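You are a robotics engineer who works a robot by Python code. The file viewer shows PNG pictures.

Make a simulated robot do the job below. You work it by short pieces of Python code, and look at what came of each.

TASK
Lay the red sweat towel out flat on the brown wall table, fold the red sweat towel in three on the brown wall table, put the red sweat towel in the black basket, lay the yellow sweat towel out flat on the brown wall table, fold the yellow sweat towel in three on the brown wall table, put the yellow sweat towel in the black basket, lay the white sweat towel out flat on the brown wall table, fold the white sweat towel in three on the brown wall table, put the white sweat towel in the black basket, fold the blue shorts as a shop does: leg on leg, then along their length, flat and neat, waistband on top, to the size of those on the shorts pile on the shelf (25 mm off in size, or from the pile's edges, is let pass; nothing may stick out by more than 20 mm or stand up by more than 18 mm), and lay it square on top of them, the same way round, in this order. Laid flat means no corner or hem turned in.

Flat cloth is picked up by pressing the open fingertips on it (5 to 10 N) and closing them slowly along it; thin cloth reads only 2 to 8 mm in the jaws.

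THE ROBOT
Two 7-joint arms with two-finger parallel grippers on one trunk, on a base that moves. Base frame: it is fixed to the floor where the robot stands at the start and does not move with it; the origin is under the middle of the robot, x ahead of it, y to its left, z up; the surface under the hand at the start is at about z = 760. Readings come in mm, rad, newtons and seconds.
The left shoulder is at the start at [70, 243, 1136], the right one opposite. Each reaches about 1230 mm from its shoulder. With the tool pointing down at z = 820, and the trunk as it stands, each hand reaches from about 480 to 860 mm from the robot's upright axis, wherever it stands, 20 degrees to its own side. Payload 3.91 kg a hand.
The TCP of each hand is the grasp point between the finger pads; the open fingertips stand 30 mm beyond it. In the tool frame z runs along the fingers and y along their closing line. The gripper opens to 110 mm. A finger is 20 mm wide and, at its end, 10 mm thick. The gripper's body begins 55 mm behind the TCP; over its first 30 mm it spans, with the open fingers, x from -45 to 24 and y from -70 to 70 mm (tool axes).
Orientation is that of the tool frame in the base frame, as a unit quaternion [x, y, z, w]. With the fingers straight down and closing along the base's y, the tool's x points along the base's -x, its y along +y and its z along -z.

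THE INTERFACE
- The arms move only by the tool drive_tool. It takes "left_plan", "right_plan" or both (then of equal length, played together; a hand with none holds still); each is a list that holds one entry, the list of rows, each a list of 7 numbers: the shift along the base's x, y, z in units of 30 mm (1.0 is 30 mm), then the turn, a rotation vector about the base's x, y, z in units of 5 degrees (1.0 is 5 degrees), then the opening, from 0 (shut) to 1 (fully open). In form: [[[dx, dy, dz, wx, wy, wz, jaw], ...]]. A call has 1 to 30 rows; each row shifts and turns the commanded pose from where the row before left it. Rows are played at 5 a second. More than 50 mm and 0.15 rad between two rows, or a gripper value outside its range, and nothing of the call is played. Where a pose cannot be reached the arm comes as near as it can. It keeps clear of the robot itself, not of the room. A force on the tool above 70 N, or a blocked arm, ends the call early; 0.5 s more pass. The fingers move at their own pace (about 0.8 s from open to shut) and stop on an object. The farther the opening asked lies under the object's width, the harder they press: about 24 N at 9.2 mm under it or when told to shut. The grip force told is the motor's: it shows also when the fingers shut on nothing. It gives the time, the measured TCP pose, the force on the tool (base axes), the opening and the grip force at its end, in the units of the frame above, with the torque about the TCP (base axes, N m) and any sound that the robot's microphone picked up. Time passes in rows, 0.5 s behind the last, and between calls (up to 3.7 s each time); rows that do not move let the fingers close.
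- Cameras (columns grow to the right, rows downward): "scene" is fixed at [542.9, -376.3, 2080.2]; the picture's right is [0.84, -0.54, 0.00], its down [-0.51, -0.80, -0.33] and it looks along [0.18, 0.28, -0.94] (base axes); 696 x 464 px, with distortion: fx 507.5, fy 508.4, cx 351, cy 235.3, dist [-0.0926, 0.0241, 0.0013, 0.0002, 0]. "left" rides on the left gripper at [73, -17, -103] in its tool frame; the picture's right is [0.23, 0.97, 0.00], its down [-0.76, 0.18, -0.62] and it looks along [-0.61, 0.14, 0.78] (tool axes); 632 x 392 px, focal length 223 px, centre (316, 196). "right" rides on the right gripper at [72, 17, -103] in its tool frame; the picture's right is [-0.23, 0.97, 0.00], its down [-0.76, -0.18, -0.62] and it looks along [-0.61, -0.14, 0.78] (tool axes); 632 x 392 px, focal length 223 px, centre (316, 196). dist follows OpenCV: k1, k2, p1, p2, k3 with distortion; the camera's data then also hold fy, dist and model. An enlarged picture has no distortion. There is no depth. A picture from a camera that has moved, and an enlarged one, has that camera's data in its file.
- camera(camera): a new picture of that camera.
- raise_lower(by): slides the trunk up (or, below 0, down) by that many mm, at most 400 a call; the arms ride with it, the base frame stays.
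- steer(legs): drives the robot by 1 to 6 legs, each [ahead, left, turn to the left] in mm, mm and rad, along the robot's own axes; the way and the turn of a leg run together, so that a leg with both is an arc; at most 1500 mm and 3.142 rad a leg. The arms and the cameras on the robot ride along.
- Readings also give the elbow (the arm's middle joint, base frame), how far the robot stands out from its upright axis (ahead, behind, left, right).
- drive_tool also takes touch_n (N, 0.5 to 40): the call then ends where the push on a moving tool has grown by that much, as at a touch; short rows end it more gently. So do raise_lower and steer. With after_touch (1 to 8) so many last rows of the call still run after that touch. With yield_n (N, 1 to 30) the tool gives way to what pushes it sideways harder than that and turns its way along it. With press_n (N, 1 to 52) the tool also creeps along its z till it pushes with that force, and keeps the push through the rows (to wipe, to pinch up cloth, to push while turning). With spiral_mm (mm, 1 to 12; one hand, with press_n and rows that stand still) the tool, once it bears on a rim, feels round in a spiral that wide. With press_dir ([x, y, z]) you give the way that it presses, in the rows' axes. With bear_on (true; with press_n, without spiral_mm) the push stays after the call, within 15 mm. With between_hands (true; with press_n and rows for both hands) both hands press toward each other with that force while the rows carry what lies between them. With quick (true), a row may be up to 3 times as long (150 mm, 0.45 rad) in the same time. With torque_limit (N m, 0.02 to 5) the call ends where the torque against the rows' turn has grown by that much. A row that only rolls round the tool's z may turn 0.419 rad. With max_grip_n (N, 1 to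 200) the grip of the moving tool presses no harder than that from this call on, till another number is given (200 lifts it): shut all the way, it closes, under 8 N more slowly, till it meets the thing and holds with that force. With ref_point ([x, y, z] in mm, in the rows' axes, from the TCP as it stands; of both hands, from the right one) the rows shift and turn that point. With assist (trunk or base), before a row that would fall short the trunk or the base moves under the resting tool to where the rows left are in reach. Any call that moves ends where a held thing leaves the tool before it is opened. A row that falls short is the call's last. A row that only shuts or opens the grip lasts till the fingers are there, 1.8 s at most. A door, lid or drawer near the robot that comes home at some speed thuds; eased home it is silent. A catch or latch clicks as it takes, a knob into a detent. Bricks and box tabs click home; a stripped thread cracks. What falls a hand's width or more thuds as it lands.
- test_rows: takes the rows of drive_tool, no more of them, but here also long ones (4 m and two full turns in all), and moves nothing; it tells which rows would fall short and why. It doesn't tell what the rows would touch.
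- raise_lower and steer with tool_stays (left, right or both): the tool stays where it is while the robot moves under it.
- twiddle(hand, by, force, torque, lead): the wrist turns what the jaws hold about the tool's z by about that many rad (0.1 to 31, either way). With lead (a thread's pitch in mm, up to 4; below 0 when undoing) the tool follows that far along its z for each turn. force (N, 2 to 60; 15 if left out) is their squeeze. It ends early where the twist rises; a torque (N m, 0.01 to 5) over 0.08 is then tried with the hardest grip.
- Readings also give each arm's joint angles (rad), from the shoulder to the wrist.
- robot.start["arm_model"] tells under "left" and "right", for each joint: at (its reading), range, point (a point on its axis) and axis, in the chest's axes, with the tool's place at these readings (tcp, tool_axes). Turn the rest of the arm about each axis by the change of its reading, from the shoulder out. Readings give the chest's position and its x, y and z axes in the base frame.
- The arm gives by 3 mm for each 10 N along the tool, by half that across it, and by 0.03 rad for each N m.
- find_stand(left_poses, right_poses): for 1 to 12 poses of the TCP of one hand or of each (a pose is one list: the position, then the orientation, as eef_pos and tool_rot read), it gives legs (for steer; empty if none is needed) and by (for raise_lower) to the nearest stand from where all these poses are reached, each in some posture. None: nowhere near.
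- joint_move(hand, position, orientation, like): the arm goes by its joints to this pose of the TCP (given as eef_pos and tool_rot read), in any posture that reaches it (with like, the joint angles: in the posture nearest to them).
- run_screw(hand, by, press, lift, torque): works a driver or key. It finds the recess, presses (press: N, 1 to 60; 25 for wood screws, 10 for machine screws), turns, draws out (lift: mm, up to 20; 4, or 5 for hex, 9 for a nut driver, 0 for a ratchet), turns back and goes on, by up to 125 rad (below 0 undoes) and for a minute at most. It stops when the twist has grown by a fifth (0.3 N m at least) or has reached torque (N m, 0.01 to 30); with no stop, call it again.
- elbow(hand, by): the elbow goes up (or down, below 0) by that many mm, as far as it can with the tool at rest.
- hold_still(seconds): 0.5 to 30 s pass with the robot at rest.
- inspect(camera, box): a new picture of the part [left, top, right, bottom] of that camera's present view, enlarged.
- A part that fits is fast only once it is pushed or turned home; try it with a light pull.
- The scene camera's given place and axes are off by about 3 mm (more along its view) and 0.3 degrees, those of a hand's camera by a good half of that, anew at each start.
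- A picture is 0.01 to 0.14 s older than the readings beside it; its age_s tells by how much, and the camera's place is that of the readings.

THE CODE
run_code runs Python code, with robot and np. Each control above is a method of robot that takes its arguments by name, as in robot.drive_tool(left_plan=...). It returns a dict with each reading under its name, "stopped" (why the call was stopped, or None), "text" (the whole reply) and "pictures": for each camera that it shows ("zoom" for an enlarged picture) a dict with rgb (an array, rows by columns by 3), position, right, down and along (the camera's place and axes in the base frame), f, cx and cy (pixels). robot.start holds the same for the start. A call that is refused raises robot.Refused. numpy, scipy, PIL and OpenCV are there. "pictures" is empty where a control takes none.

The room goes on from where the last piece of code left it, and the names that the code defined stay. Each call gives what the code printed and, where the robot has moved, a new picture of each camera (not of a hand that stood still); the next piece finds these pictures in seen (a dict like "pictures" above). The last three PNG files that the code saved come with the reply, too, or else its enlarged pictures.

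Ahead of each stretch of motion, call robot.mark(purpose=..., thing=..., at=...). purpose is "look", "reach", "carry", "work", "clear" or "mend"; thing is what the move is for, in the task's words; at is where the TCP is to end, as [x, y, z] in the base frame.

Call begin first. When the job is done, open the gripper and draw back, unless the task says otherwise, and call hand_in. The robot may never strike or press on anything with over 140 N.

Request:
begin()

```text
The code runs in /workdir/runs/start0.
t: 0.0
left_eef_pos: [767.4, 172.6, 1369.9]
left_tool_rot: [-0.001, 1.0, 0.0, 0.0]
left_ft_force: [0.0, 0.0, 0.0]
left_ft_torque: [0.0, 0.0, 0.0]
left_finger_gap: 110.0
left_grasp_force: 0.0
left_joint angles: [2.433, 0.574, -2.021, 1.511, -0.892, 1.689, -2.327]
left_elbow: [389.0, 508.0, 1484.0]
right_eef_pos: [783.6, -415.4, 1301.4]
right_tool_rot: [0.0, 1.0, -0.001, 0.0]
right_ft_force: [0.0, 0.0, 0.0]
right_ft_torque: [0.0, 0.0, 0.0]
right_finger_gap: 110.0
right_grasp_force: 0.0
right_joint angles: [2.374, 0.899, -2.051, 1.524, -1.112, 1.761, -2.59]
right_elbow: [334.0, -645.0, 1385.0]
trunk travel left (down, up): [-581.0, 359.0]
robot x, y, heading: [-2.6, -0.0, 0.0]
stands out: [840.0, 270.0, 610.0, 740.0]
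chest position: [14.5, 2.5, 1135.5]
chest axes: [[0.9999, 0.0001, -0.0128], [-0.0001, 1.0, -0.0022], [0.0128, 0.0022, 0.9999]]
at 0 s; pictures: scene, right, left
```

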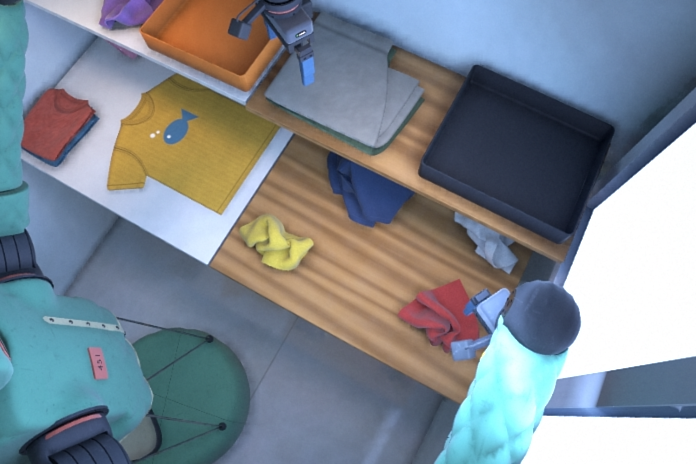

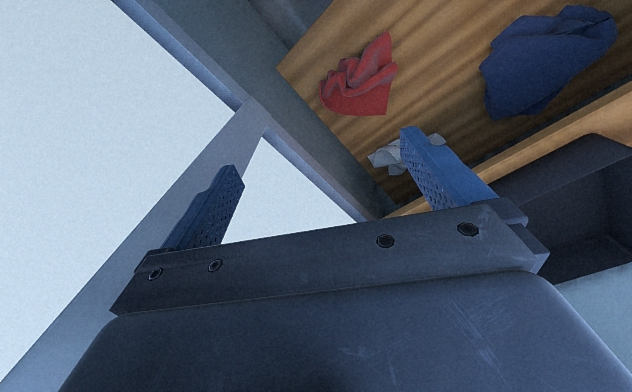

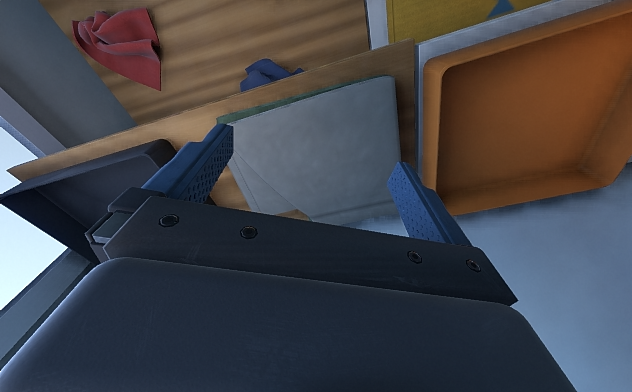

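```python
import numpy as np, cv2
from PIL import Image
print(robot.start.keys())
for k,v in robot.start['pictures'].items():
    print(k,{kk:(vv if kk!='rgb' else vv.shape) for kk,vv in v.items()})
print(robot.start['arm_model'])
r=robot.inspect(camera='scene',box=[180,100,620,420])
print(r['text'])
print({kk:(vv if kk!='rgb' else vv.shape) for kk,vv in r['pictures']['zoom'].items()})
r=robot.inspect(camera='scene',box=[240,0,460,170])
r=robot.inspect(camera='scene',box=[400,40,640,280])
```

```text
dict_keys(['stopped', 'text', 't', 'left_eef_pos', 'left_tool_rot', 'left_ft_force', 'left_ft_torque', 'left_finger_gap', 'left_grasp_force', 'left_joint angles', 'left_elbow', 'right_eef_pos', 'right_tool_rot', 'right_ft_force', 'right_ft_torque', 'right_finger_gap', 'right_grasp_force', 'right_joint angles', 'right_elbow', 'trunk travel left (down, up)', 'robot x, y, heading', 'stands out', 'chest position', 'chest axes', 'pictures', 'arm_model'])
scene {'position': array([ 542.9, -376.3, 2080.2]), 'right': array([ 0.8427, -0.5383,  0.    ]), 'down': array([-0.5087, -0.7963, -0.3273]), 'along': array([ 0.1762,  0.2758, -0.9449]), 'f': 507.5, 'cx': 351.0, 'cy': 235.3, 'fy': 508.4, 'dist': array([-0.0926,  0.0241,  0.0013,  0.0002,  0.    ]), 'model': 'radial', 'age_s': 0.04, 'rgb': (464, 696, 3)}
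right {'position': array([ 711.1, -398.8, 1404.8]), 'right': array([ 0.2276,  0.9738, -0.0013]), 'down': array([ 0.7634, -0.1776,  0.6212]), 'along': array([ 0.6046, -0.1423, -0.7838]), 'f': 222.8, 'cx': 316.0, 'cy': 196.0, 'age_s': 0.026, 'rgb': (392, 632, 3)}
left {'position': array([ 694.6,  155.9, 1472.5]), 'right': array([-0.2275,  0.9738,  0.0015]), 'down': array([0.7628, 0.1772, 0.6219]), 'along': array([ 0.6053,  0.1426, -0.7831]), 'f': 222.8, 'cx': 316.0, 'cy': 196.0, 'age_s': 0.036, 'rgb': (392, 632, 3)}
{'left': {'at': [2.43369, 0.57404, -2.02161, 1.51233, -0.89151, 1.68913, -2.32565], 'range': [[-1.15192, 2.96706], [-0.40143, 2.56563], [-2.56563, 2.56563], [0.03491, 2.51327], [-2.86234, 2.86234], [-2.00713, 2.00713], [-3.00197, 3.00197]], 'point': [[55.5, 153.4, 1.3], [55.5, 240.0, 1.5], [142.7, 327.9, 106.3], [370.4, 504.9, 354.4], [497.2, 411.1, 399.3], [727.4, 165.7, 444.2], [728.8, 165.9, 389.2]], 'axis': [[0.0, -1.0, -0.0022], [-0.768, -0.0014, 0.6405], [-0.5378, -0.5417, -0.6461], [0.5397, 0.3675, -0.7574], [-0.678, 0.723, -0.1324], [0.7273, 0.686, 0.0216], [-0.0256, -0.0044, 0.9997]], 'slides': [False, False, False, False, False, False, False], 'tcp': [732.2, 166.5, 254.3], 'tool_axes': [[-0.9997, -0.0011, -0.0256], [-0.0012, 1.0, 0.0043], [0.0256, 0.0044, -0.9997]]}, 'right': {'at': [2.37382, 0.89937, -2.05059, 1.5242, -1.11265, 1.76156, -2.59007], 'range': [[-1.15192, 2.96706], [-0.40143, 2.56563], [-2.56563, 2.56563], [0.03491, 2.51327], [-2.86234, 2.86234], [-2.00713, 2.00713], [-3.00197, 3.00197]], 'point': [[55.5, -158.4, 0.6], [55.5, -245.0, 0.4], [124.7, -372.2, 73.7], [316.2, -648.4, 251.6], [463.4, -596.3, 301.8], [745.5, -421.6, 373.6], [746.9, -421.5, 318.6]], 'axis': [[0.0, -1.0, -0.0022], [0.7283, 0.0015, -0.6853], [0.4264, -0.7839, 0.4514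], [-0.3984, 0.2853, 0.8717], [0.831, 0.5144, 0.2115], [-0.5243, 0.8515, -0.0109], [0.0247, 0.0025, -0.9997]], 'slides': [False, False, False, False, False, False, False], 'tcp': [750.2, -421.2, 183.7], 'tool_axes': [[-0.9997, -0.0004, -0.0248], [-0.0005, 1.0, 0.0025], [0.0247, 0.0025, -0.9997]]}}
1.39 times; it has an f, cx and cy of its own
{'position': array([ 542.9, -376.3, 2080.2]), 'right': array([ 0.8427, -0.5383,  0.    ]), 'down': array([-0.5087, -0.7963, -0.3273]), 'along': array([ 0.1762,  0.2758, -0.9449]), 'f': 705.9, 'cx': 275.6, 'cy': 194.3, 'age_s': 0.04, 'rgb': (460, 696, 3)}
at 0 s; pictures: 002_zoom.png, 003_zoom.png, 004_zoom.png
```

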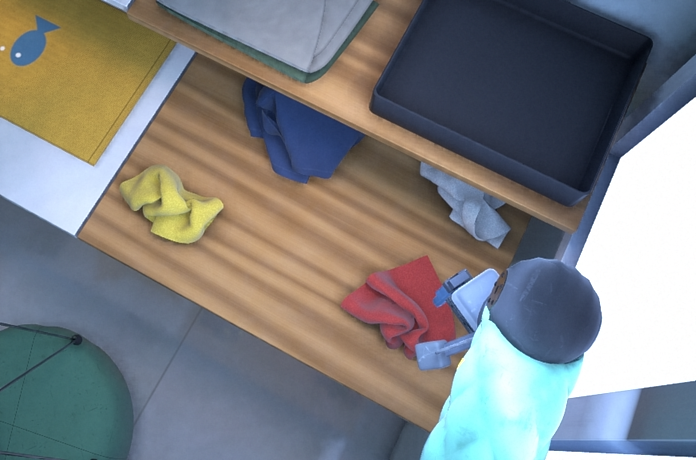

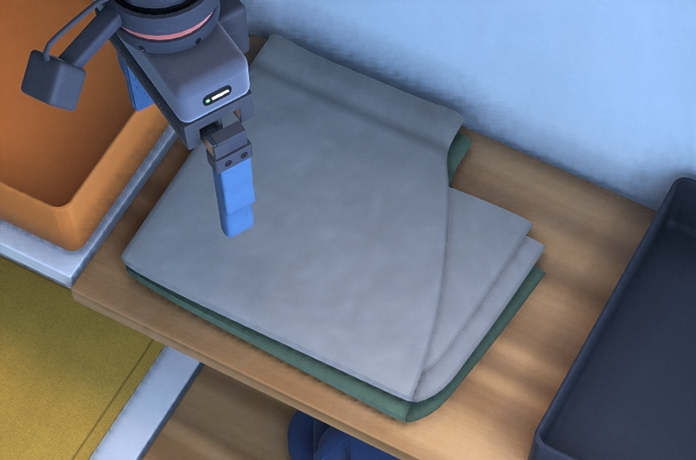

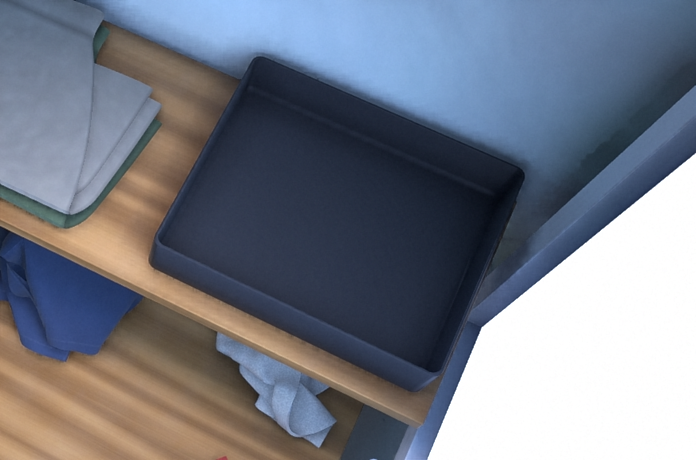

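```python
from scipy.spatial.transform import Rotation as Rot
def ray(p,u,v):
    f=p['f']; fy=p.get('fy',f)
    x=(u-p['cx'])/f; y=(v-p['cy'])/fy
    if 'dist' in p and p['dist'] is not None and np.any(p['dist']):
        K=np.array([[f,0,p['cx']],[0,fy,p['cy']],[0,0,1.]])
        x,y=cv2.undistortPoints(np.array([[[u,v]]],float),K,np.array(p['dist'],float))[0,0]
    d=x*np.array(p['right'])+y*np.array(p['down'])+np.array(p['along'])
    return np.array(p['position'],float),d
def unp(p,u,v,z):
    o,d=ray(p,u,v); return o+d*(z-o[2])/d[2]
def proj(p,P):
    P=np.asarray(P,float); D=P-np.array(p['position'])
    zc=D@np.array(p['along']); x=D@np.array(p['right'])/zc; y=D@np.array(p['down'])/zc
    if 'dist' in p and p['dist'] is not None:
        k1,k2,p1,p2,k3=p['dist']; r2=x*x+y*y; rad=1+k1*r2+k2*r2*r2+k3*r2**3
        x,y=x*rad+2*p1*x*y+p2*(r2+2*x*x), y*rad+p1*(r2+2*y*y)+2*p2*x*y
    u=x*p['f']+p['cx']; v=y*p.get('fy',p['f'])+p['cy']
    u=np.where(zc>1,u,-1e4); v=np.where(zc>1,v,-1e4)
    return np.stack([u,v],-1)
def tri(obs):
    A=np.zeros((3,3)); b=np.zeros(3); rs=[]
    for p,u,v in obs:
        o,d=ray(p,u,v); d=d/np.linalg.norm(d); M=np.eye(3)-np.outer(d,d); A+=M; b+=M@o; rs.append((o,M))
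    X=np.linalg.solve(A,b); return X,[round(float(np.linalg.norm(M@(X-o))),1) for o,M in rs]
def top(p,z,xr,yr,s=1.0,name='top.png',grid=50,gain=1.0,marks=None):
    # image up = +x, image left = +y
    xs=np.arange(xr[1],xr[0],-1/s); ys=np.arange(yr[1],yr[0],-1/s)
    X,Y=np.meshgrid(xs,ys,indexing='ij'); uv=proj(p,np.stack([X,Y,np.full_like(X,z)],-1)).astype(np.float32)
    im=cv2.remap(np.ascontiguousarray(p['rgb']),uv[...,0],uv[...,1],cv2.INTER_CUBIC)
    im=np.clip(im.astype(float)*gain,0,255).astype(np.uint8)
    raw=im.copy()
    if grid:
        ov=im.copy()
        for x in range(int(np.ceil(xr[0]/grid))*grid,int(xr[1])+1,grid):
            r=int(round((xr[1]-x)*s)); cv2.line(ov,(0,r),(im.shape[1],r),(255,255,255),1)
        for y in range(int(np.ceil(yr[0]/grid))*grid,int(yr[1])+1,grid):
            c=int(round((yr[1]-y)*s)); cv2.line(ov,(c,0),(c,im.shape[0]),(255,255,255),1)
        im=cv2.addWeighted(ov,0.22,im,0.78,0)
        for x in range(int(np.ceil(xr[0]/grid))*grid,int(xr[1])+1,grid):
            r=int(round((xr[1]-x)*s)); cv2.putText(im,str(x),(2,r-2),0,0.38,(255,255,0),1,cv2.LINE_AA)
        for y in range(int(np.ceil(yr[0]/grid))*grid,int(yr[1])+1,grid):
            c=int(round((yr[1]-y)*s)); cv2.putText(im,str(y),(c+2,10),0,0.38,(0,255,255),1,cv2.LINE_AA)
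    if marks:
        for m in marks:
            cv2.circle(im,(int(round((yr[1]-m[1])*s)),int(round((xr[1]-m[0])*s))),3,(0,255,0),-1)
    if name: Image.fromarray(im).save(name)
    return raw
S0=robot.start['pictures']
top(S0['scene'],760,(350,1250),(-700,700),0.8,'top.png',100)
for n,(u,v) in dict(frontleft=(209,265),frontright=(461,404),backright=(530,252),leftback=(295,133)).items(): print(n,unp(S0['scene'],u,v,760))
Image.fromarray(cv2.resize(S0['left']['rgb'],None,fx=2,fy=2,interpolation=cv2.INTER_CUBIC)).save('l.png')
Image.fromarray(cv2.resize(S0['right']['rgb'],None,fx=2,fy=2,interpolation=cv2.INTER_CUBIC)).save('r.png')
```

```text
frontleft [417.92822078 145.10742172 760.        ]
frontright [ 781.08604954 -514.05312542  760.        ]
backright [1178.29697035 -296.91499931  760.        ]
leftback [821.84313093 369.98766215 760.        ]
at 0 s; pictures: top.png, l.png, r.png
```

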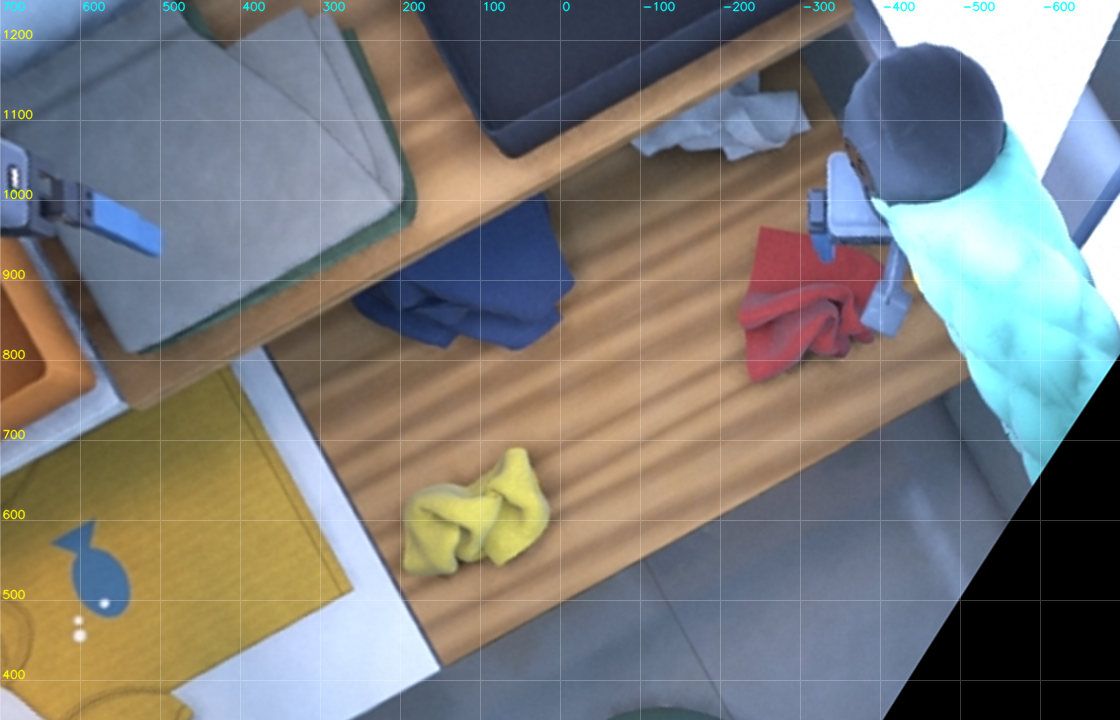

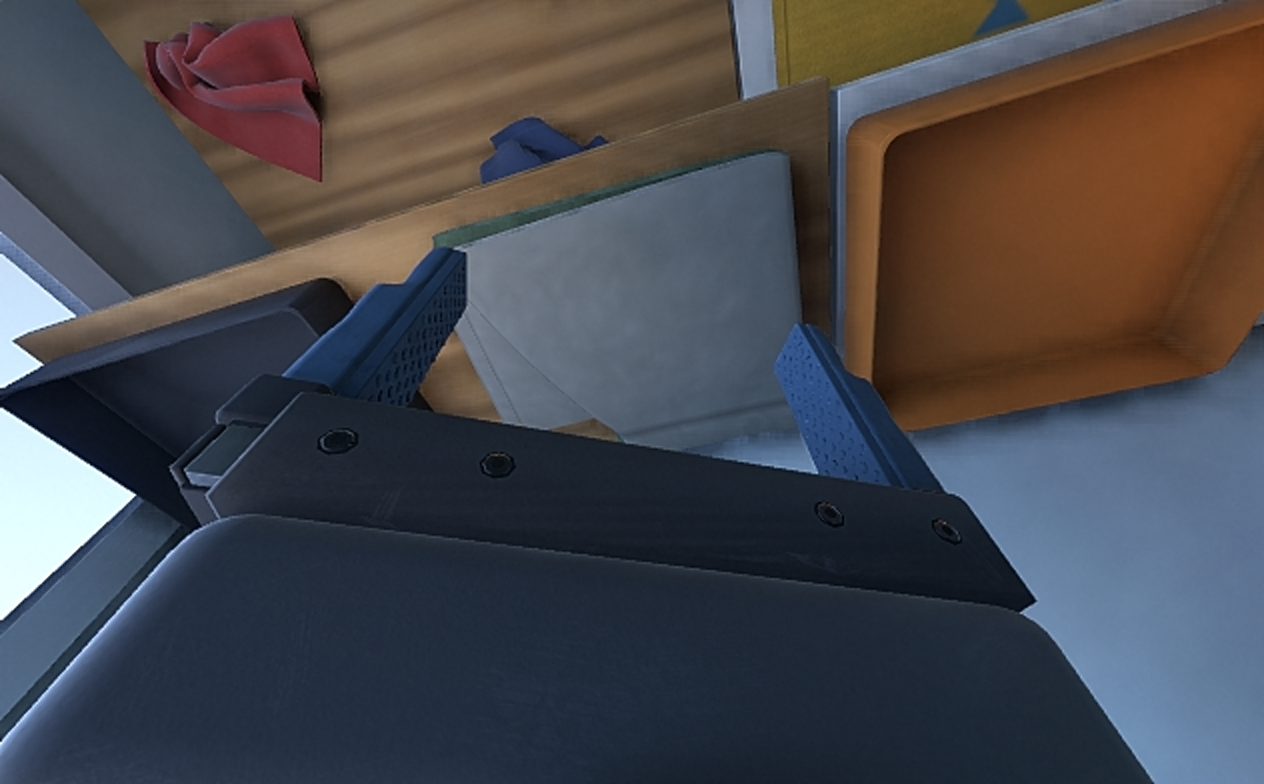

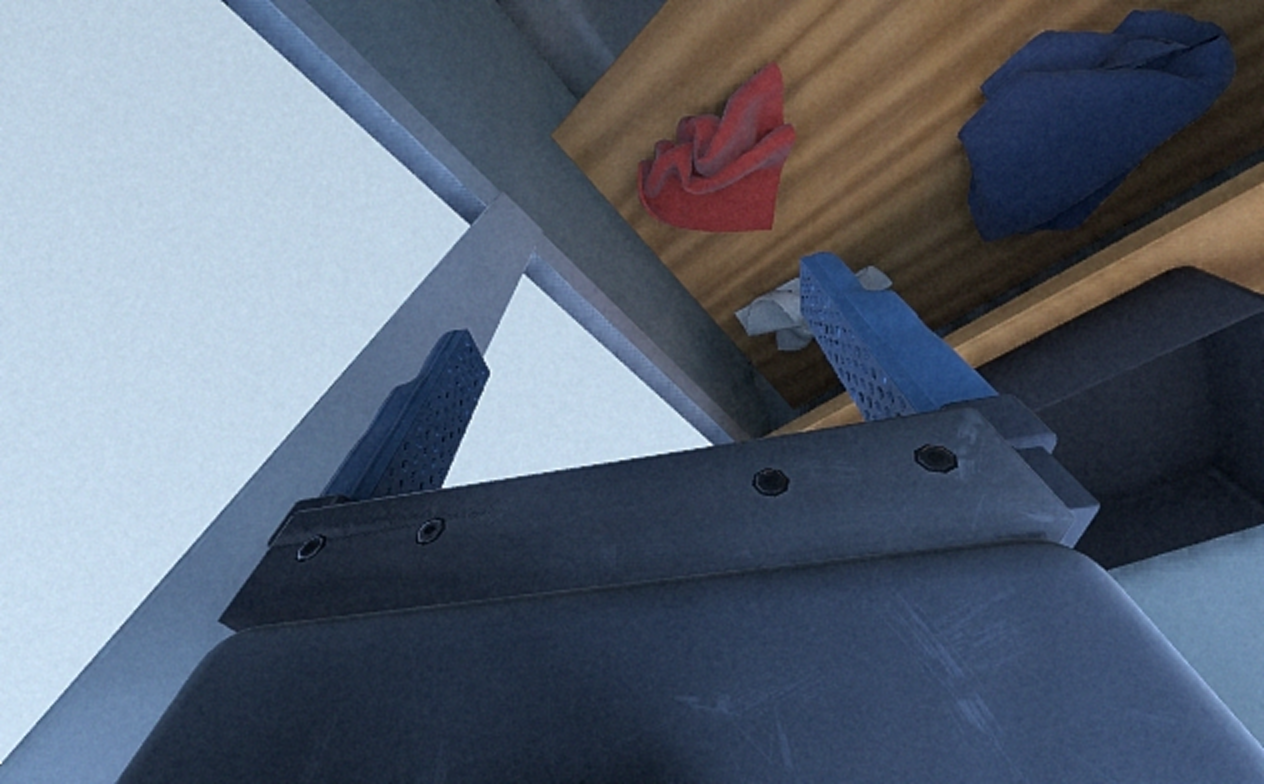

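```python
def crop(p,box,s,name,gain=1.0,step=10):
    l,t,r,b=box; im=cv2.resize(p['rgb'][t:b,l:r],None,fx=s,fy=s,interpolation=cv2.INTER_CUBIC)
    im=np.clip(im.astype(float)*gain,0,255).astype(np.uint8).copy()
    for u in range((l//step+1)*step,r,step):
        x=int((u-l+0.5)*s); cv2.line(im,(x,0),(x,5),(0,255,255),1)
        if u%(2*step)==0: cv2.putText(im,str(u),(x-10,16),0,0.35,(0,255,255),1,cv2.LINE_AA)
    for v in range((t//step+1)*step,b,step):
        y=int((v-t+0.5)*s); cv2.line(im,(0,y),(5,y),(255,255,0),1)
        if v%(2*step)==0: cv2.putText(im,str(v),(7,y+4),0,0.35,(255,255,0),1,cv2.LINE_AA)
    Image.fromarray(im).save(name)
sc,L0,R0=S0['scene'],S0['left'],S0['right']
print('shelf FL',tri([(sc,246.5,104),(L0,414,38.5)]))
print('shelf FR',tri([(sc,561,259),(L0,7,171)]))
print('pile FL',tri([(sc,265,95),(L0,393,77)]))
print('pile FR',tri([(sc,375,149),(L0,222,124)]))
print('basket FL top',tri([(sc,421,163),(L0,152,155),(R0,597,135)]))
print('basket FR top',tri([(sc,571,237),(L0,0,200)]))
print('red corner',tri([(sc,460,279),(L0,160.5,90.5),(R0,386.5,114.5)]))
print('white corner',tri([(sc,510,273),(R0,368,157)]))
print('table FR',unp(R0,276,68,760),'table BR',unp(R0,398,204,760))
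crop(sc,(230,0,640,290),3,'a.png')
crop(R0,(250,0,632,260),3,'b.png',1.5)
```

```text
shelf FL (array([ 687.12271479,  275.22866358, 1142.29690825]), [2.0, 2.0])
shelf FR (array([1051.42685431, -364.81732192, 1110.5974622 ]), [2.5, 2.5])
pile FL (array([ 730.45918779,  266.17231292, 1151.58219008]), [1.6, 1.6])
pile FR (array([ 864.23906289,   39.13636901, 1118.90521004]), [5.8, 5.8])
basket FL top (array([ 920.47300119,  -59.47474777, 1137.17761707]), [13.8, 10.7, 16.9])
basket FR top (array([1073.65371249, -341.36492957, 1160.92609757]), [0.0, 0.0])
red corner (array([ 963.60512005, -252.95789906,  763.17921094]), [4.2, 3.8, 0.7])
white corner (array([1103.99176841, -312.0814081 ,  735.72900336]), [0.3, 0.3])
table FR [ 781.86440612 -520.41395827  760.        ] table BR [1316.80825243 -221.32709098  760.        ]
at 0 s; pictures: a.png, b.png
```

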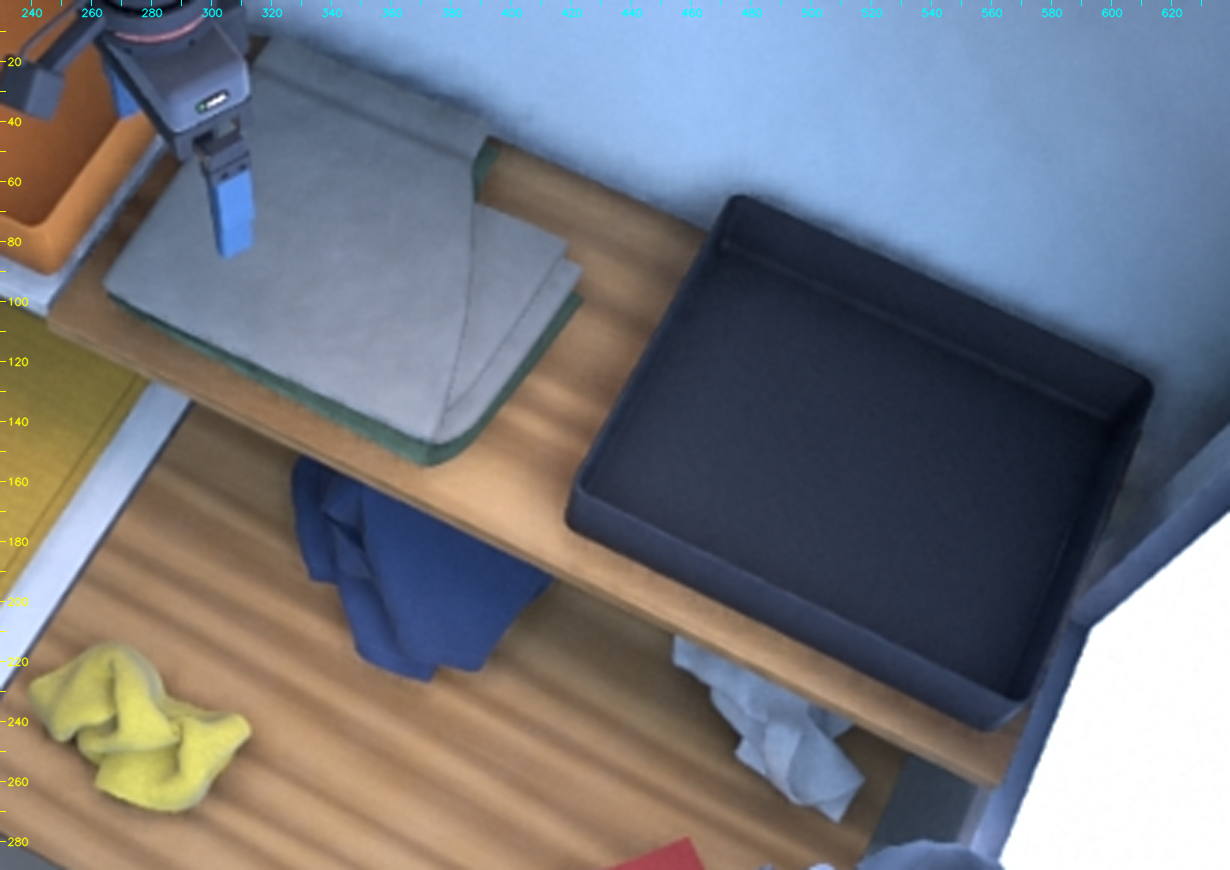

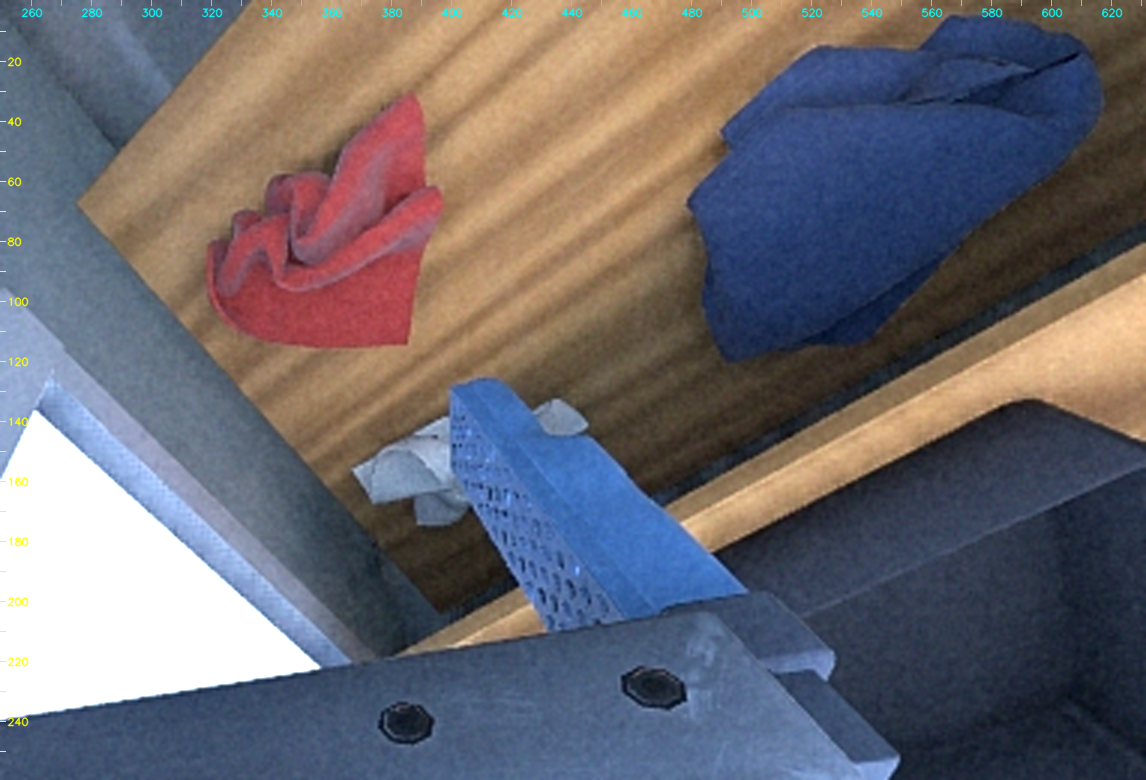

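```python
TH=np.radians(28.9)
RT=np.array([[np.cos(TH),-np.sin(TH),0],[np.sin(TH),np.cos(TH),0],[0,0,1]])
def T2B(p): return np.asarray(p,float)@RT.T
def B2T(p): return np.asarray(p,float)@RT
def camT(p):
    q=dict(p)
    for k in ('position','right','down','along'): q[k]=B2T(p[k])
    return q
np.set_printoptions(precision=1,suppress=True)
scT,LT,RTc=camT(sc),camT(L0),camT(R0)
top(scT,760,(380,1100),(-950,50),1.1,'top.png',50)
top(scT,1115,(650,1100),(-950,50),1.1,'top2.png',50)
top(LT,1115,(650,1100),(-950,50),1.1,'top3.png',50,1.5)
for u,v in [(441,402),(415,462)]: print('wall/floor',unp(scT,u,v,0))
print('win',tri([(scT,592,208),(RTc,262,135)]))
for n in ['left_eef_pos','right_eef_pos','left_elbow','right_elbow']: print(n,B2T(robot.start[n]))
```

```text
wall/floor [ 486.8 -889.9    0. ]
wall/floor [ 240.3 -898.7    0. ]
win (array([ 407.5, -587. , 1806.1]), [82.7, 82.7])
left_eef_pos [ 755.2 -219.8 1369.9]
right_eef_pos [ 485.3 -742.4 1301.4]
left_elbow [ 586.1  256.7 1484. ]
right_elbow [ -19.3 -726.1 1385. ]
at 0 s; pictures: top.png, top2.png, top3.png
```

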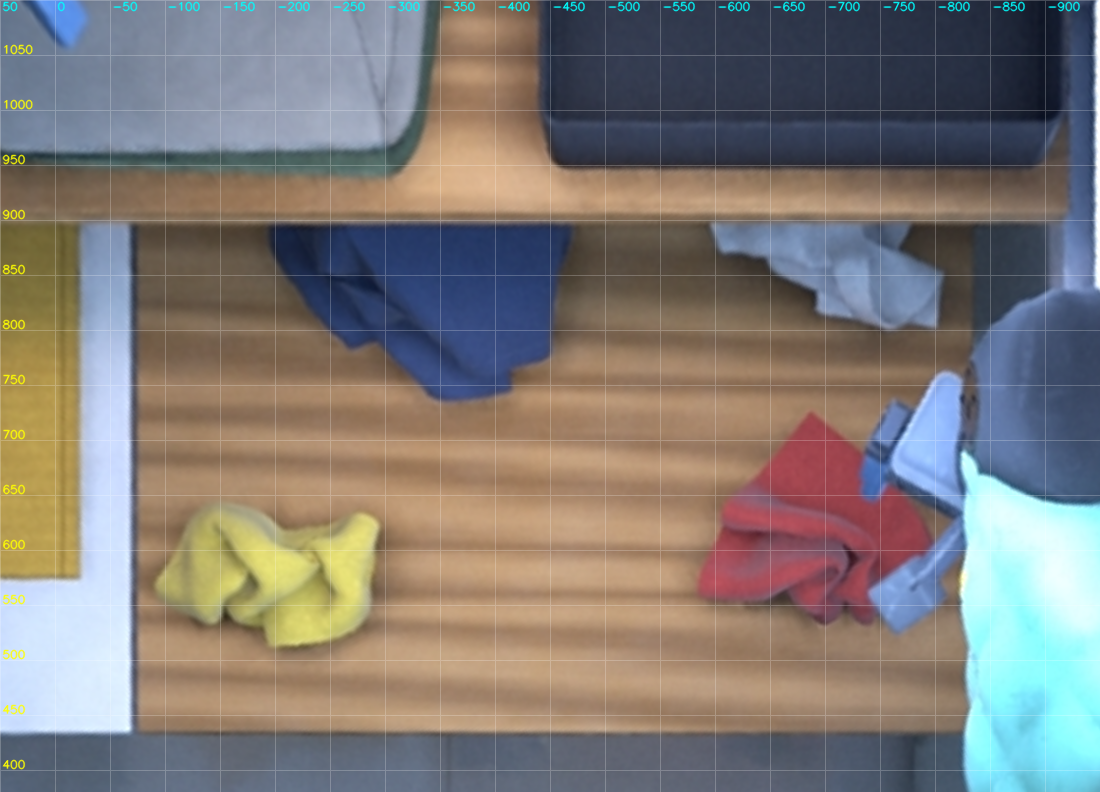

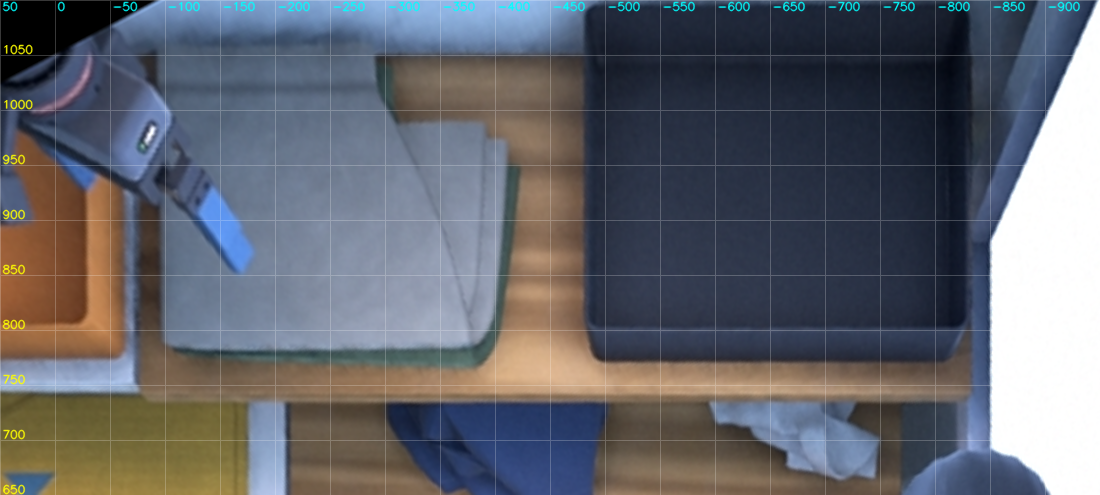

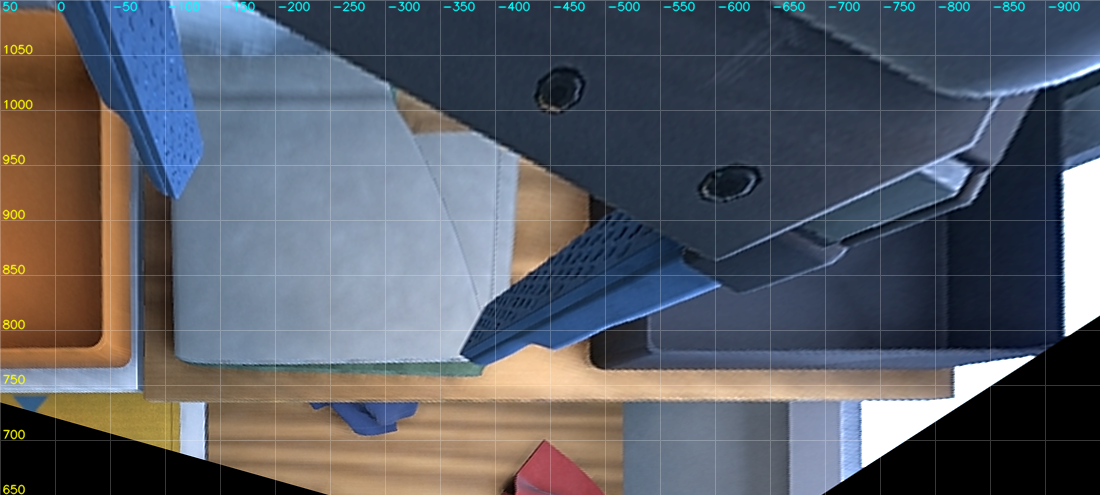

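```python
def zoomT(cam,P,half,z=None):
    """enlarged picture round table-frame point P"""
    p=camT(robot.camera(camera=cam)['pictures'][cam])
    u,v=proj(p,P); H,W=p['rgb'].shape[:2]
    hw=half; hh=half*H/W
    l=int(np.clip(u-hw,0,W-2*hw)); t=int(np.clip(v-hh,0,H-2*hh))
    r=robot.inspect(camera=cam,box=[l,t,int(l+2*hw),int(t+2*hh)])
    return camT(r['pictures']['zoom'])
zr=zoomT('scene',(620,-680,760),70)
zy=zoomT('scene',(580,-190,760),65)
zw=zoomT('scene',(850,-700,760),65)
```

```text
at 0 s; pictures: 006_zoom.png, 008_zoom.png, 010_zoom.png
```

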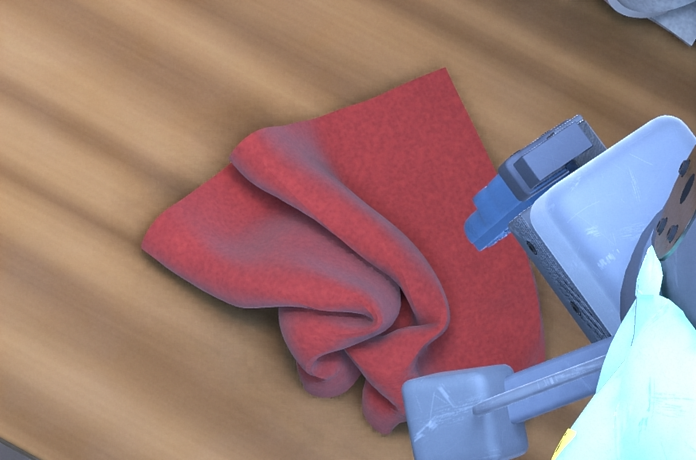

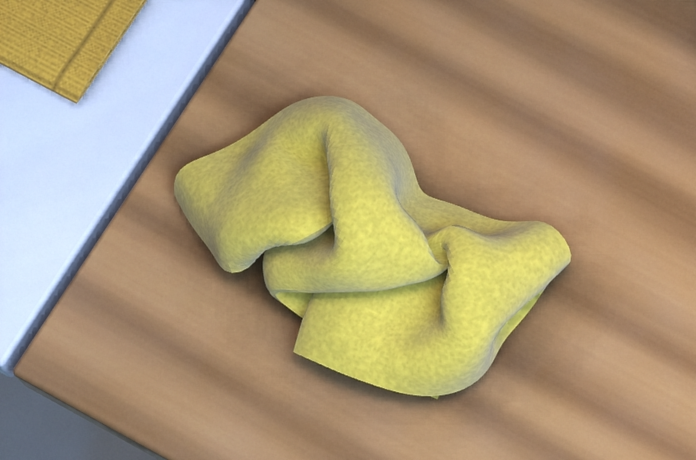

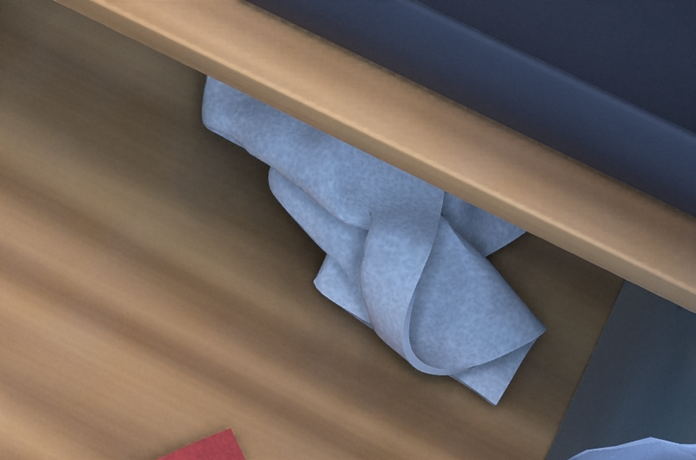

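```python
zr2=zoomT('right',(620,-680,760),75)
zr3=zoomT('left',(620,-680,760),80)
zb=zoomT('right',(870,-330,760),100)
```

```text
at 0 s; pictures: 012_zoom.png, 014_zoom.png, 016_zoom.png
```

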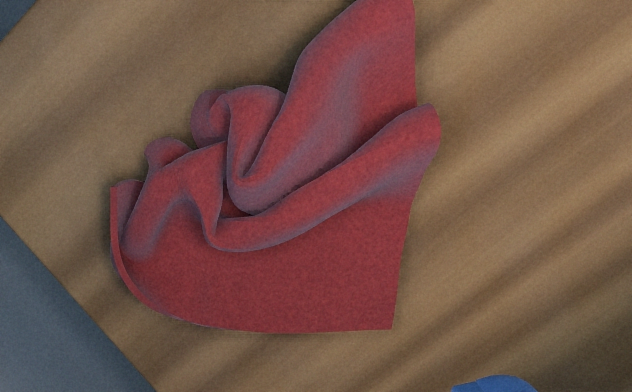

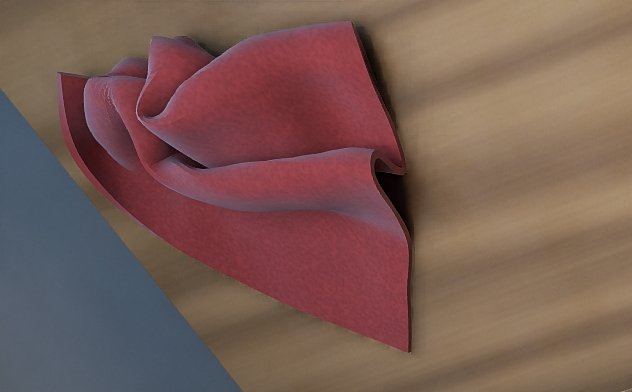

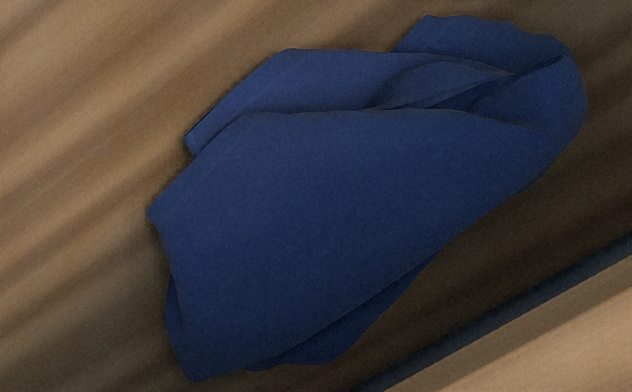

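```python
print('A',tri([(zr,445,68),(zr2,391,329),(zr3,409,351)]))
print('B',tri([(zr,141,246),(zr3,353,22)]))
print('ridge',tri([(zr,231,158),(zr2,431,103),(zr3,374,150)]))
print('C',tri([(zr2,111,187),(zr3,58,72)]))
r=robot.test_rows(right_plan=[[[0,0,-5,0,0,0,1],[0,3,-5,0,0,0,1]]])
print(r['text'], r.keys())
AM=robot.start['arm_model']
def fk(hand,q):
    m=AM[hand]; R=np.eye(3); t=np.zeros(3); pts=[]
    for i in range(7):
        p=np.array(m['point'][i]); ax=np.array(m['axis'][i]); ax=ax/np.linalg.norm(ax)
        pts.append(R@p+t)
        Ri=Rot.from_rotvec(ax*(q[i]-m['at'][i])).as_matrix()
        t=t+R@(p-Ri@p); R=R@Ri
    return R@np.array(m['tcp'])+t, R@np.array(m['tool_axes']).T, np.array(pts)
for h in ('left','right'):
    p,R,pts=fk(h,robot.start[h+'_joint angles'])
    C=np.array(robot.start['chest axes']).T; c=np.array(robot.start['chest position'])
    print(C@p+c, (pts@C.T+c))
    print(fk(h,np.zeros(7)))
```

```text
A (array([ 721.8, -687.8,  762.1]), [3.3, 0.9, 3.5])
B (array([ 554.2, -584.8,  773.1]), [2.3, 2.3])
ridge (array([ 613.5, -605.9,  793.4]), [3.0, 0.6, 2.5])
C (array([ 525.4, -768.9,  783.9]), [0.6, 0.6])
every row is in reach dict_keys(['stopped', 'text', 'every row is in reach', 'pictures'])
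[ 750.4  169.8 1380.2] [[  70.   155.9 1135.8]
 [  70.   242.5 1135.8]
 [ 158.6  330.6 1239.2]
 [ 389.6  508.2 1483.8]
 [ 517.   414.6 1527.4]
 [ 747.9  169.5 1570.2]
 [ 748.7  169.6 1515.2]]
(array([   71.3,   242.8, -1228.4]), array([[-1., -0.,  0.],
       [ 0.,  1.,  0.],
       [-0.,  0., -1.]]), array([[   55.5,   153.4,     1.3],
       [   55.5,   240. ,     1.5],
       [   57.6,   240.4,  -160.7],
       [   99.6,   241.2,  -538.8],
       [   64.6,   241.6,  -699. ],
       [   68.9,   242.4, -1038.4],
       [   69.6,   242.5, -1093.5]]))
[ 767.1 -418.  1310.5] [[  70.  -155.9 1135.7]
 [  70.  -242.5 1135.7]
 [ 140.2 -369.5 1208.5]
 [ 334.  -645.2 1384.6]
 [ 481.9 -593.  1432.8]
 [ 764.8 -418.1 1500.5]
 [ 765.5 -418.1 1445.5]]
(array([   71.1,  -242.2, -1229.4]), array([[-1.,  0.,  0.],
       [ 0.,  1.,  0.],
       [-0.,  0., -1.]]), array([[   55.5,  -158.4,     0.6],
       [   55.5,  -245. ,     0.4],
       [   57.6,  -244.6,  -161.9],
       [   99.5,  -243.7,  -539.8],
       [   64.4,  -243.3,  -700. ],
       [   68.7,  -242.7, -1039.5],
       [   69.4,  -242.5, -1094.5]]))
at 0 s; pictures: scene
```

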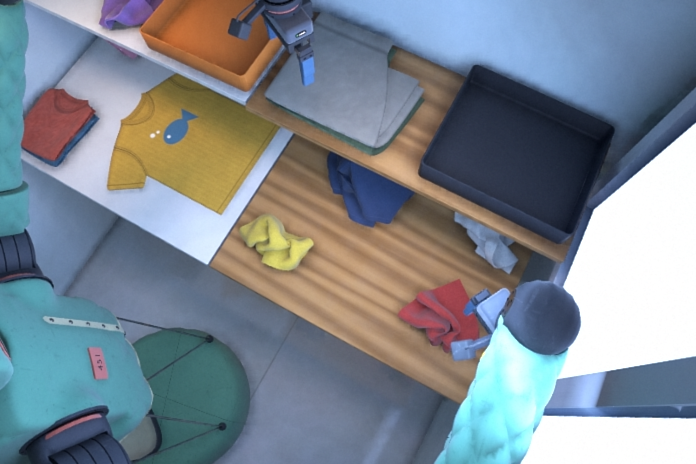

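```python
from scipy.optimize import least_squares
np.set_printoptions(precision=2,suppress=True)
print(proj(sc,[767.4,112.6,1340]), proj(sc,[750.4,110,1350]))
R_DOWN=np.array([[-1,0,0],[0,1,0],[0,0,-1.]]).T
def ori(yaw=0,ta=0,tb=0):
    """tool rotation in table frame: yaw about z (deg), then fingers lean toward +a by ta and toward +b by tb"""
    return Rot.from_rotvec(np.radians([tb,-ta,0])).as_matrix()@Rot.from_euler('z',yaw,degrees=True).as_matrix()@R_DOWN
def chest(stand):
    a,b,hd,z=stand
    Rz=Rot.from_euler('z',hd,degrees=True).as_matrix()
    return Rz@Rot.from_euler('y',0.0128).as_matrix(), np.array([a,b,0])+Rz@np.array([17,2.5,z])
OFF=np.array([-14,0,5.])
def fkw(hand,q,stand):
    C,c=chest(stand); p,R,pts=fk(hand,q); R=C@R
    return C@p+c+R@OFF,R,pts@C.T+c
def ik(hand,P,R,stand,q0,w=0.02,W=None):
    rng=np.array(AM[hand]['range']); q0=np.clip(q0,rng[:,0]+0.011,rng[:,1]-0.011)
    W=np.ones(7) if W is None else np.array(W)
    def f(q):
        p,Rq,_=fkw(hand,q,stand)
        return np.r_[(p-P)/100,Rot.from_matrix(Rq@R.T).as_rotvec()*3,w*W*(q-q0)]
    s=least_squares(f,q0,bounds=(rng[:,0]+0.01,rng[:,1]-0.01))
    e=f(s.x); return s.x,np.linalg.norm(e[:3])*100,np.degrees(np.linalg.norm(e[3:6])/3)
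for h in ('left','right'):
    for q in ([0.3,0.2,0,1.3,0,1.5,0],[0.3,0.2,0,1.3,0,-1.5,0],[0.3,0.2,-0.3,1.3,0,0,0]):
        p,R,pts=fk(h,np.array(q)); print(h,q,p,R[:,2],R[:,0],pts[3])
```

```text
[308.45  84.81] [300.25  86.88]
left [0.3, 0.2, 0, 1.3, 0, 1.5, 0] [ 759.91  346.32 -317.54] [ 0.03 -0.19  0.98] [ 1.    0.07 -0.02] [ 254.01  348.57 -491.15]
left [0.3, 0.2, 0, 1.3, 0, -1.5, 0] [ 773.44  419.68 -689.1 ] [ 0.11  0.2  -0.97] [-0.99 -0.04 -0.12] [ 254.01  348.57 -491.15]
left [0.3, 0.2, -0.3, 1.3, 0, 0, 0] [ 925.88  192.29 -543.62] [ 0.97 -0.23 -0.02] [ 0.04  0.27 -0.96] [ 253.09  337.81 -493.76]
right [0.3, 0.2, 0, 1.3, 0, 1.5, 0] [ 759.83 -349.79 -319.17] [0.03 0.18 0.98] [ 1.   -0.07 -0.02] [ 253.89 -351.26 -492.68]
right [0.3, 0.2, 0, 1.3, 0, -1.5, 0] [ 773.41 -421.48 -691.05] [ 0.11 -0.19 -0.98] [-0.99  0.04 -0.12] [ 253.89 -351.26 -492.68]
right [0.3, 0.2, -0.3, 1.3, 0, 0, 0] [ 925.82 -194.73 -544.52] [ 0.97  0.23 -0.02] [ 0.04 -0.27 -0.96] [ 252.99 -340.51 -495.24]
at 0 s; pictures: none, as the robot has not moved
```

```python
QN=np.array([0.2,0.28,-0.25,1.45,0.0,-1.5,0.0])
WN=[0.3,3,0.5,0.3,0.3,0.3,0.1]
ST=(-20,-380,0,1435)
tests={'right':[((722,-688,792),ori(50)),((480,-600,792),ori(90)),((480,-600,792),ori(-90)),((700,-600,792),ori(-90)),((600,-600,1080),ori(0,30)),((600,-600,1080),ori(90,30)),((830,-780,792),ori(0,30)),((900,-760,1160),ori(0,20)),((1030,-300,1180),ori(0,40)),((560,-250,792),ori(0)),((450,-600,1300),ori(0,70))],
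'left':[((554,-585,792),ori(50)),((480,-350,792),ori(90)),((480,-350,792),ori(-90)),((700,-350,792),ori(-90)),((600,-350,1080),ori(0,30)),((870,-600,792),ori(0,30)),((900,-520,1160),ori(0,20)),((1030,-110,1180),ori(0,40)),((560,-100,792),ori(0))]}
for h in tests:
    for P,R in tests[h]:
        q,e,er=ik(h,np.array(P),R,ST,QN,W=WN); print(h,P,q,round(e),round(er),fkw(h,q,ST)[2][3].round())
ST0=(-2.3,1.3,-28.9,1435)
def relpose(P,R,s_from,s_to):
    C1,c1=chest(s_from); C2,c2=chest(s_to); return C2@C1.T@(np.array(P)-c1)+c2, C2@C1.T@R
for h,P,R in [('right',(620,-670,920),ori(30)),('left',(520,-440,920),ori(30))]:
    q1,e,er=ik(h,np.array(P),R,ST,QN,W=WN); q0=np.array(robot.start[h+'_joint angles'])
    pa=fkw(h,q0,ST0)[0]; pb=fkw(h,q1,ST0)[0]; d=(pb-pa)/np.linalg.norm(pb-pa)
    print(h,q1)
    for s in np.linspace(0,1,11):
        p,Rq,pts=fkw(h,q0+s*(q1-q0),ST0); v=p-pa
        print(round(s,1),p.round(),'dev',round(np.linalg.norm(v-d*(v@d))),'elb',pts[3].round(),'wr',pts[5].round())
```

```text
right (722, -688, 792) [ 0.25  0.28 -0.17  1.53  0.31 -1.74 -0.72] 0 0 [ 219. -765.  939.]
right (480, -600, 792) [-0.15  0.28 -0.22  2.02  0.24 -1.79 -1.25] 0 0 [   8. -764.  913.]
right (480, -600, 792) [-0.14  0.28 -0.28  2.01  0.23 -1.79  1.94] 0 0 [  16. -759.  911.]
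right (700, -600, 792) [ 0.28  0.27 -0.37  1.57  0.35 -1.74  1.94] 0 0 [ 230. -752.  939.]
right (600, -600, 1080) [ 0.11  0.28 -0.21  2.33  0.17 -1.86  0.35] 0 0 [ 144. -763.  919.]
right (600, -600, 1080) [ 0.13  0.28 -0.18  2.32  0.19 -1.86 -1.24] 0 0 [ 155. -766.  922.]
right (830, -780, 792) [ 0.26  0.28 -0.05  1.42  0.28 -1.14  0.  ] 0 0 [ 220. -771.  941.]
right (900, -760, 1160) [ 0.68  0.28 -0.04  1.58  0.3  -1.9   0.05] 0 0 [ 408. -771. 1054.]
right (1030, -300, 1180) [ 1.19  0.14 -1.13  1.17  0.52 -1.31  0.92] 0 0 [ 559. -665. 1248.]
right (560, -250, 792) [ 0.48  0.19 -1.13  1.64  0.51 -1.68  1.12] 0 0 [ 314. -693.  965.]
right (450, -600, 1300) [ 0.05  0.25 -0.32  2.5  -0.34 -1.29  0.45] 166 8 [ 113. -746.  910.]
left (554, -585, 792) [ 0.63  0.09 -1.31  1.51  0.63 -1.6   2.15] 0 0 [ 378. -124. 1003.]
left (480, -350, 792) [ 0.08  0.26 -0.72  1.92  0.26 -1.8   2.35] 0 0 [123. -22. 911.]
left (480, -350, 792) [ 0.04  0.27 -0.66  1.94  0.24 -1.8  -0.85] 0 0 [103. -15. 910.]
left (700, -350, 792) [ 0.45  0.25 -0.75  1.5   0.48 -1.67 -0.87] 0 0 [306. -28. 969.]
left (600, -350, 1080) [ 0.34  0.26 -0.7   2.23  0.09 -1.92  0.77] 0 0 [258. -18. 948.]
left (870, -600, 792) [ 0.87 -0.09 -1.35  0.88  0.37 -1.07  1.16] 0 0 [ 468. -220. 1097.]
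left (900, -520, 1160) [ 1.19  0.13 -1.18  1.33  0.81 -1.61  1.04] 0 0 [ 560. -102. 1248.]
left (1030, -110, 1180) [ 0.81  0.27 -0.31  1.38  0.3  -1.41  0.24] 0 0 [ 457.   -3. 1101.]
left (560, -100, 792) [-0.05  0.28 -0.16  1.9   0.28 -1.79  0.24] 0 0 [ 63.   8. 914.]
right [ 0.14  0.38 -0.18  1.96  0.43 -2.   -0.19]
0.0 [ 482. -744. 1604.] dev 0 elb [ -20. -727. 1683.] wr [ 467. -736. 1799.]
0.1 [ 601. -632. 1548.] dev 157 elb [  46. -739. 1636.] wr [ 535. -681. 1726.]
0.2 [ 685. -521. 1521.] dev 289 elb [ 103. -746. 1572.] wr [ 583. -627. 1651.]
0.3 [ 739. -442. 1518.] dev 382 elb [ 147. -745. 1493.] wr [ 612. -578. 1578.]
0.4 [ 775. -416. 1518.] dev 426 elb [ 175. -735. 1404.] wr [ 623. -539. 1510.]
0.5 [ 796. -441. 1493.] dev 423 elb [ 184. -716. 1310.] wr [ 621. -514. 1448.]
0.6 [ 798. -497. 1423.] dev 387 elb [ 173. -685. 1214.] wr [ 606. -502. 1387.]
0.7 [ 767. -556. 1306.] dev 332 elb [ 142. -644. 1124.] wr [ 579. -505. 1325.]
0.8 [ 693. -591. 1162.] dev 254 elb [  92. -593. 1045.] wr [ 539. -520. 1258.]
0.9 [ 573. -592. 1023.] dev 145 elb [  25. -533.  982.] wr [ 481. -540. 1188.]
1.0 [ 418. -562.  920.] dev 0 elb [ -55. -466.  939.] wr [ 404. -562. 1115.]
left [ 0.38  0.24 -0.94  1.97  0.49 -1.97  1.61]
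0.0 [ 751. -221. 1675.] dev 0 elb [ 586.  256. 1784.] wr [ 736. -214. 1870.]
0.1 [ 710. -345. 1576.] dev 111 elb [ 639.  207. 1721.] wr [ 738. -282. 1758.]
0.2 [ 652. -444. 1505.] dev 202 elb [ 679.  166. 1643.] wr [ 723. -333. 1649.]
0.3 [ 603. -517. 1460.] dev 271 elb [ 705.  132. 1554.] wr [ 696. -369. 1547.]
0.4 [ 578. -566. 1426.] dev 317 elb [ 715.  107. 1457.] wr [ 658. -390. 1456.]
0.5 [ 581. -592. 1382.] dev 334 elb [ 708.   92. 1357.] wr [ 616. -400. 1376.]
0.6 [ 598. -592. 1310.] dev 325 elb [ 682.   88. 1257.] wr [ 573. -398. 1308.]
0.7 [ 606. -564. 1208.] dev 289 elb [ 639.   93. 1163.] wr [ 531. -388. 1251.]
0.8 [ 584. -504. 1092.] dev 225 elb [ 579.  107. 1078.] wr [ 493. -370. 1201.]
0.9 [ 525. -417.  988.] dev 126 elb [ 505.  130. 1006.] wr [ 458. -345. 1156.]
1.0 [ 441. -312.  920.] dev 0 elb [419. 160. 950.] wr [ 427. -313. 1115.]
at 0 s; pictures: none, as the robot has not moved
```

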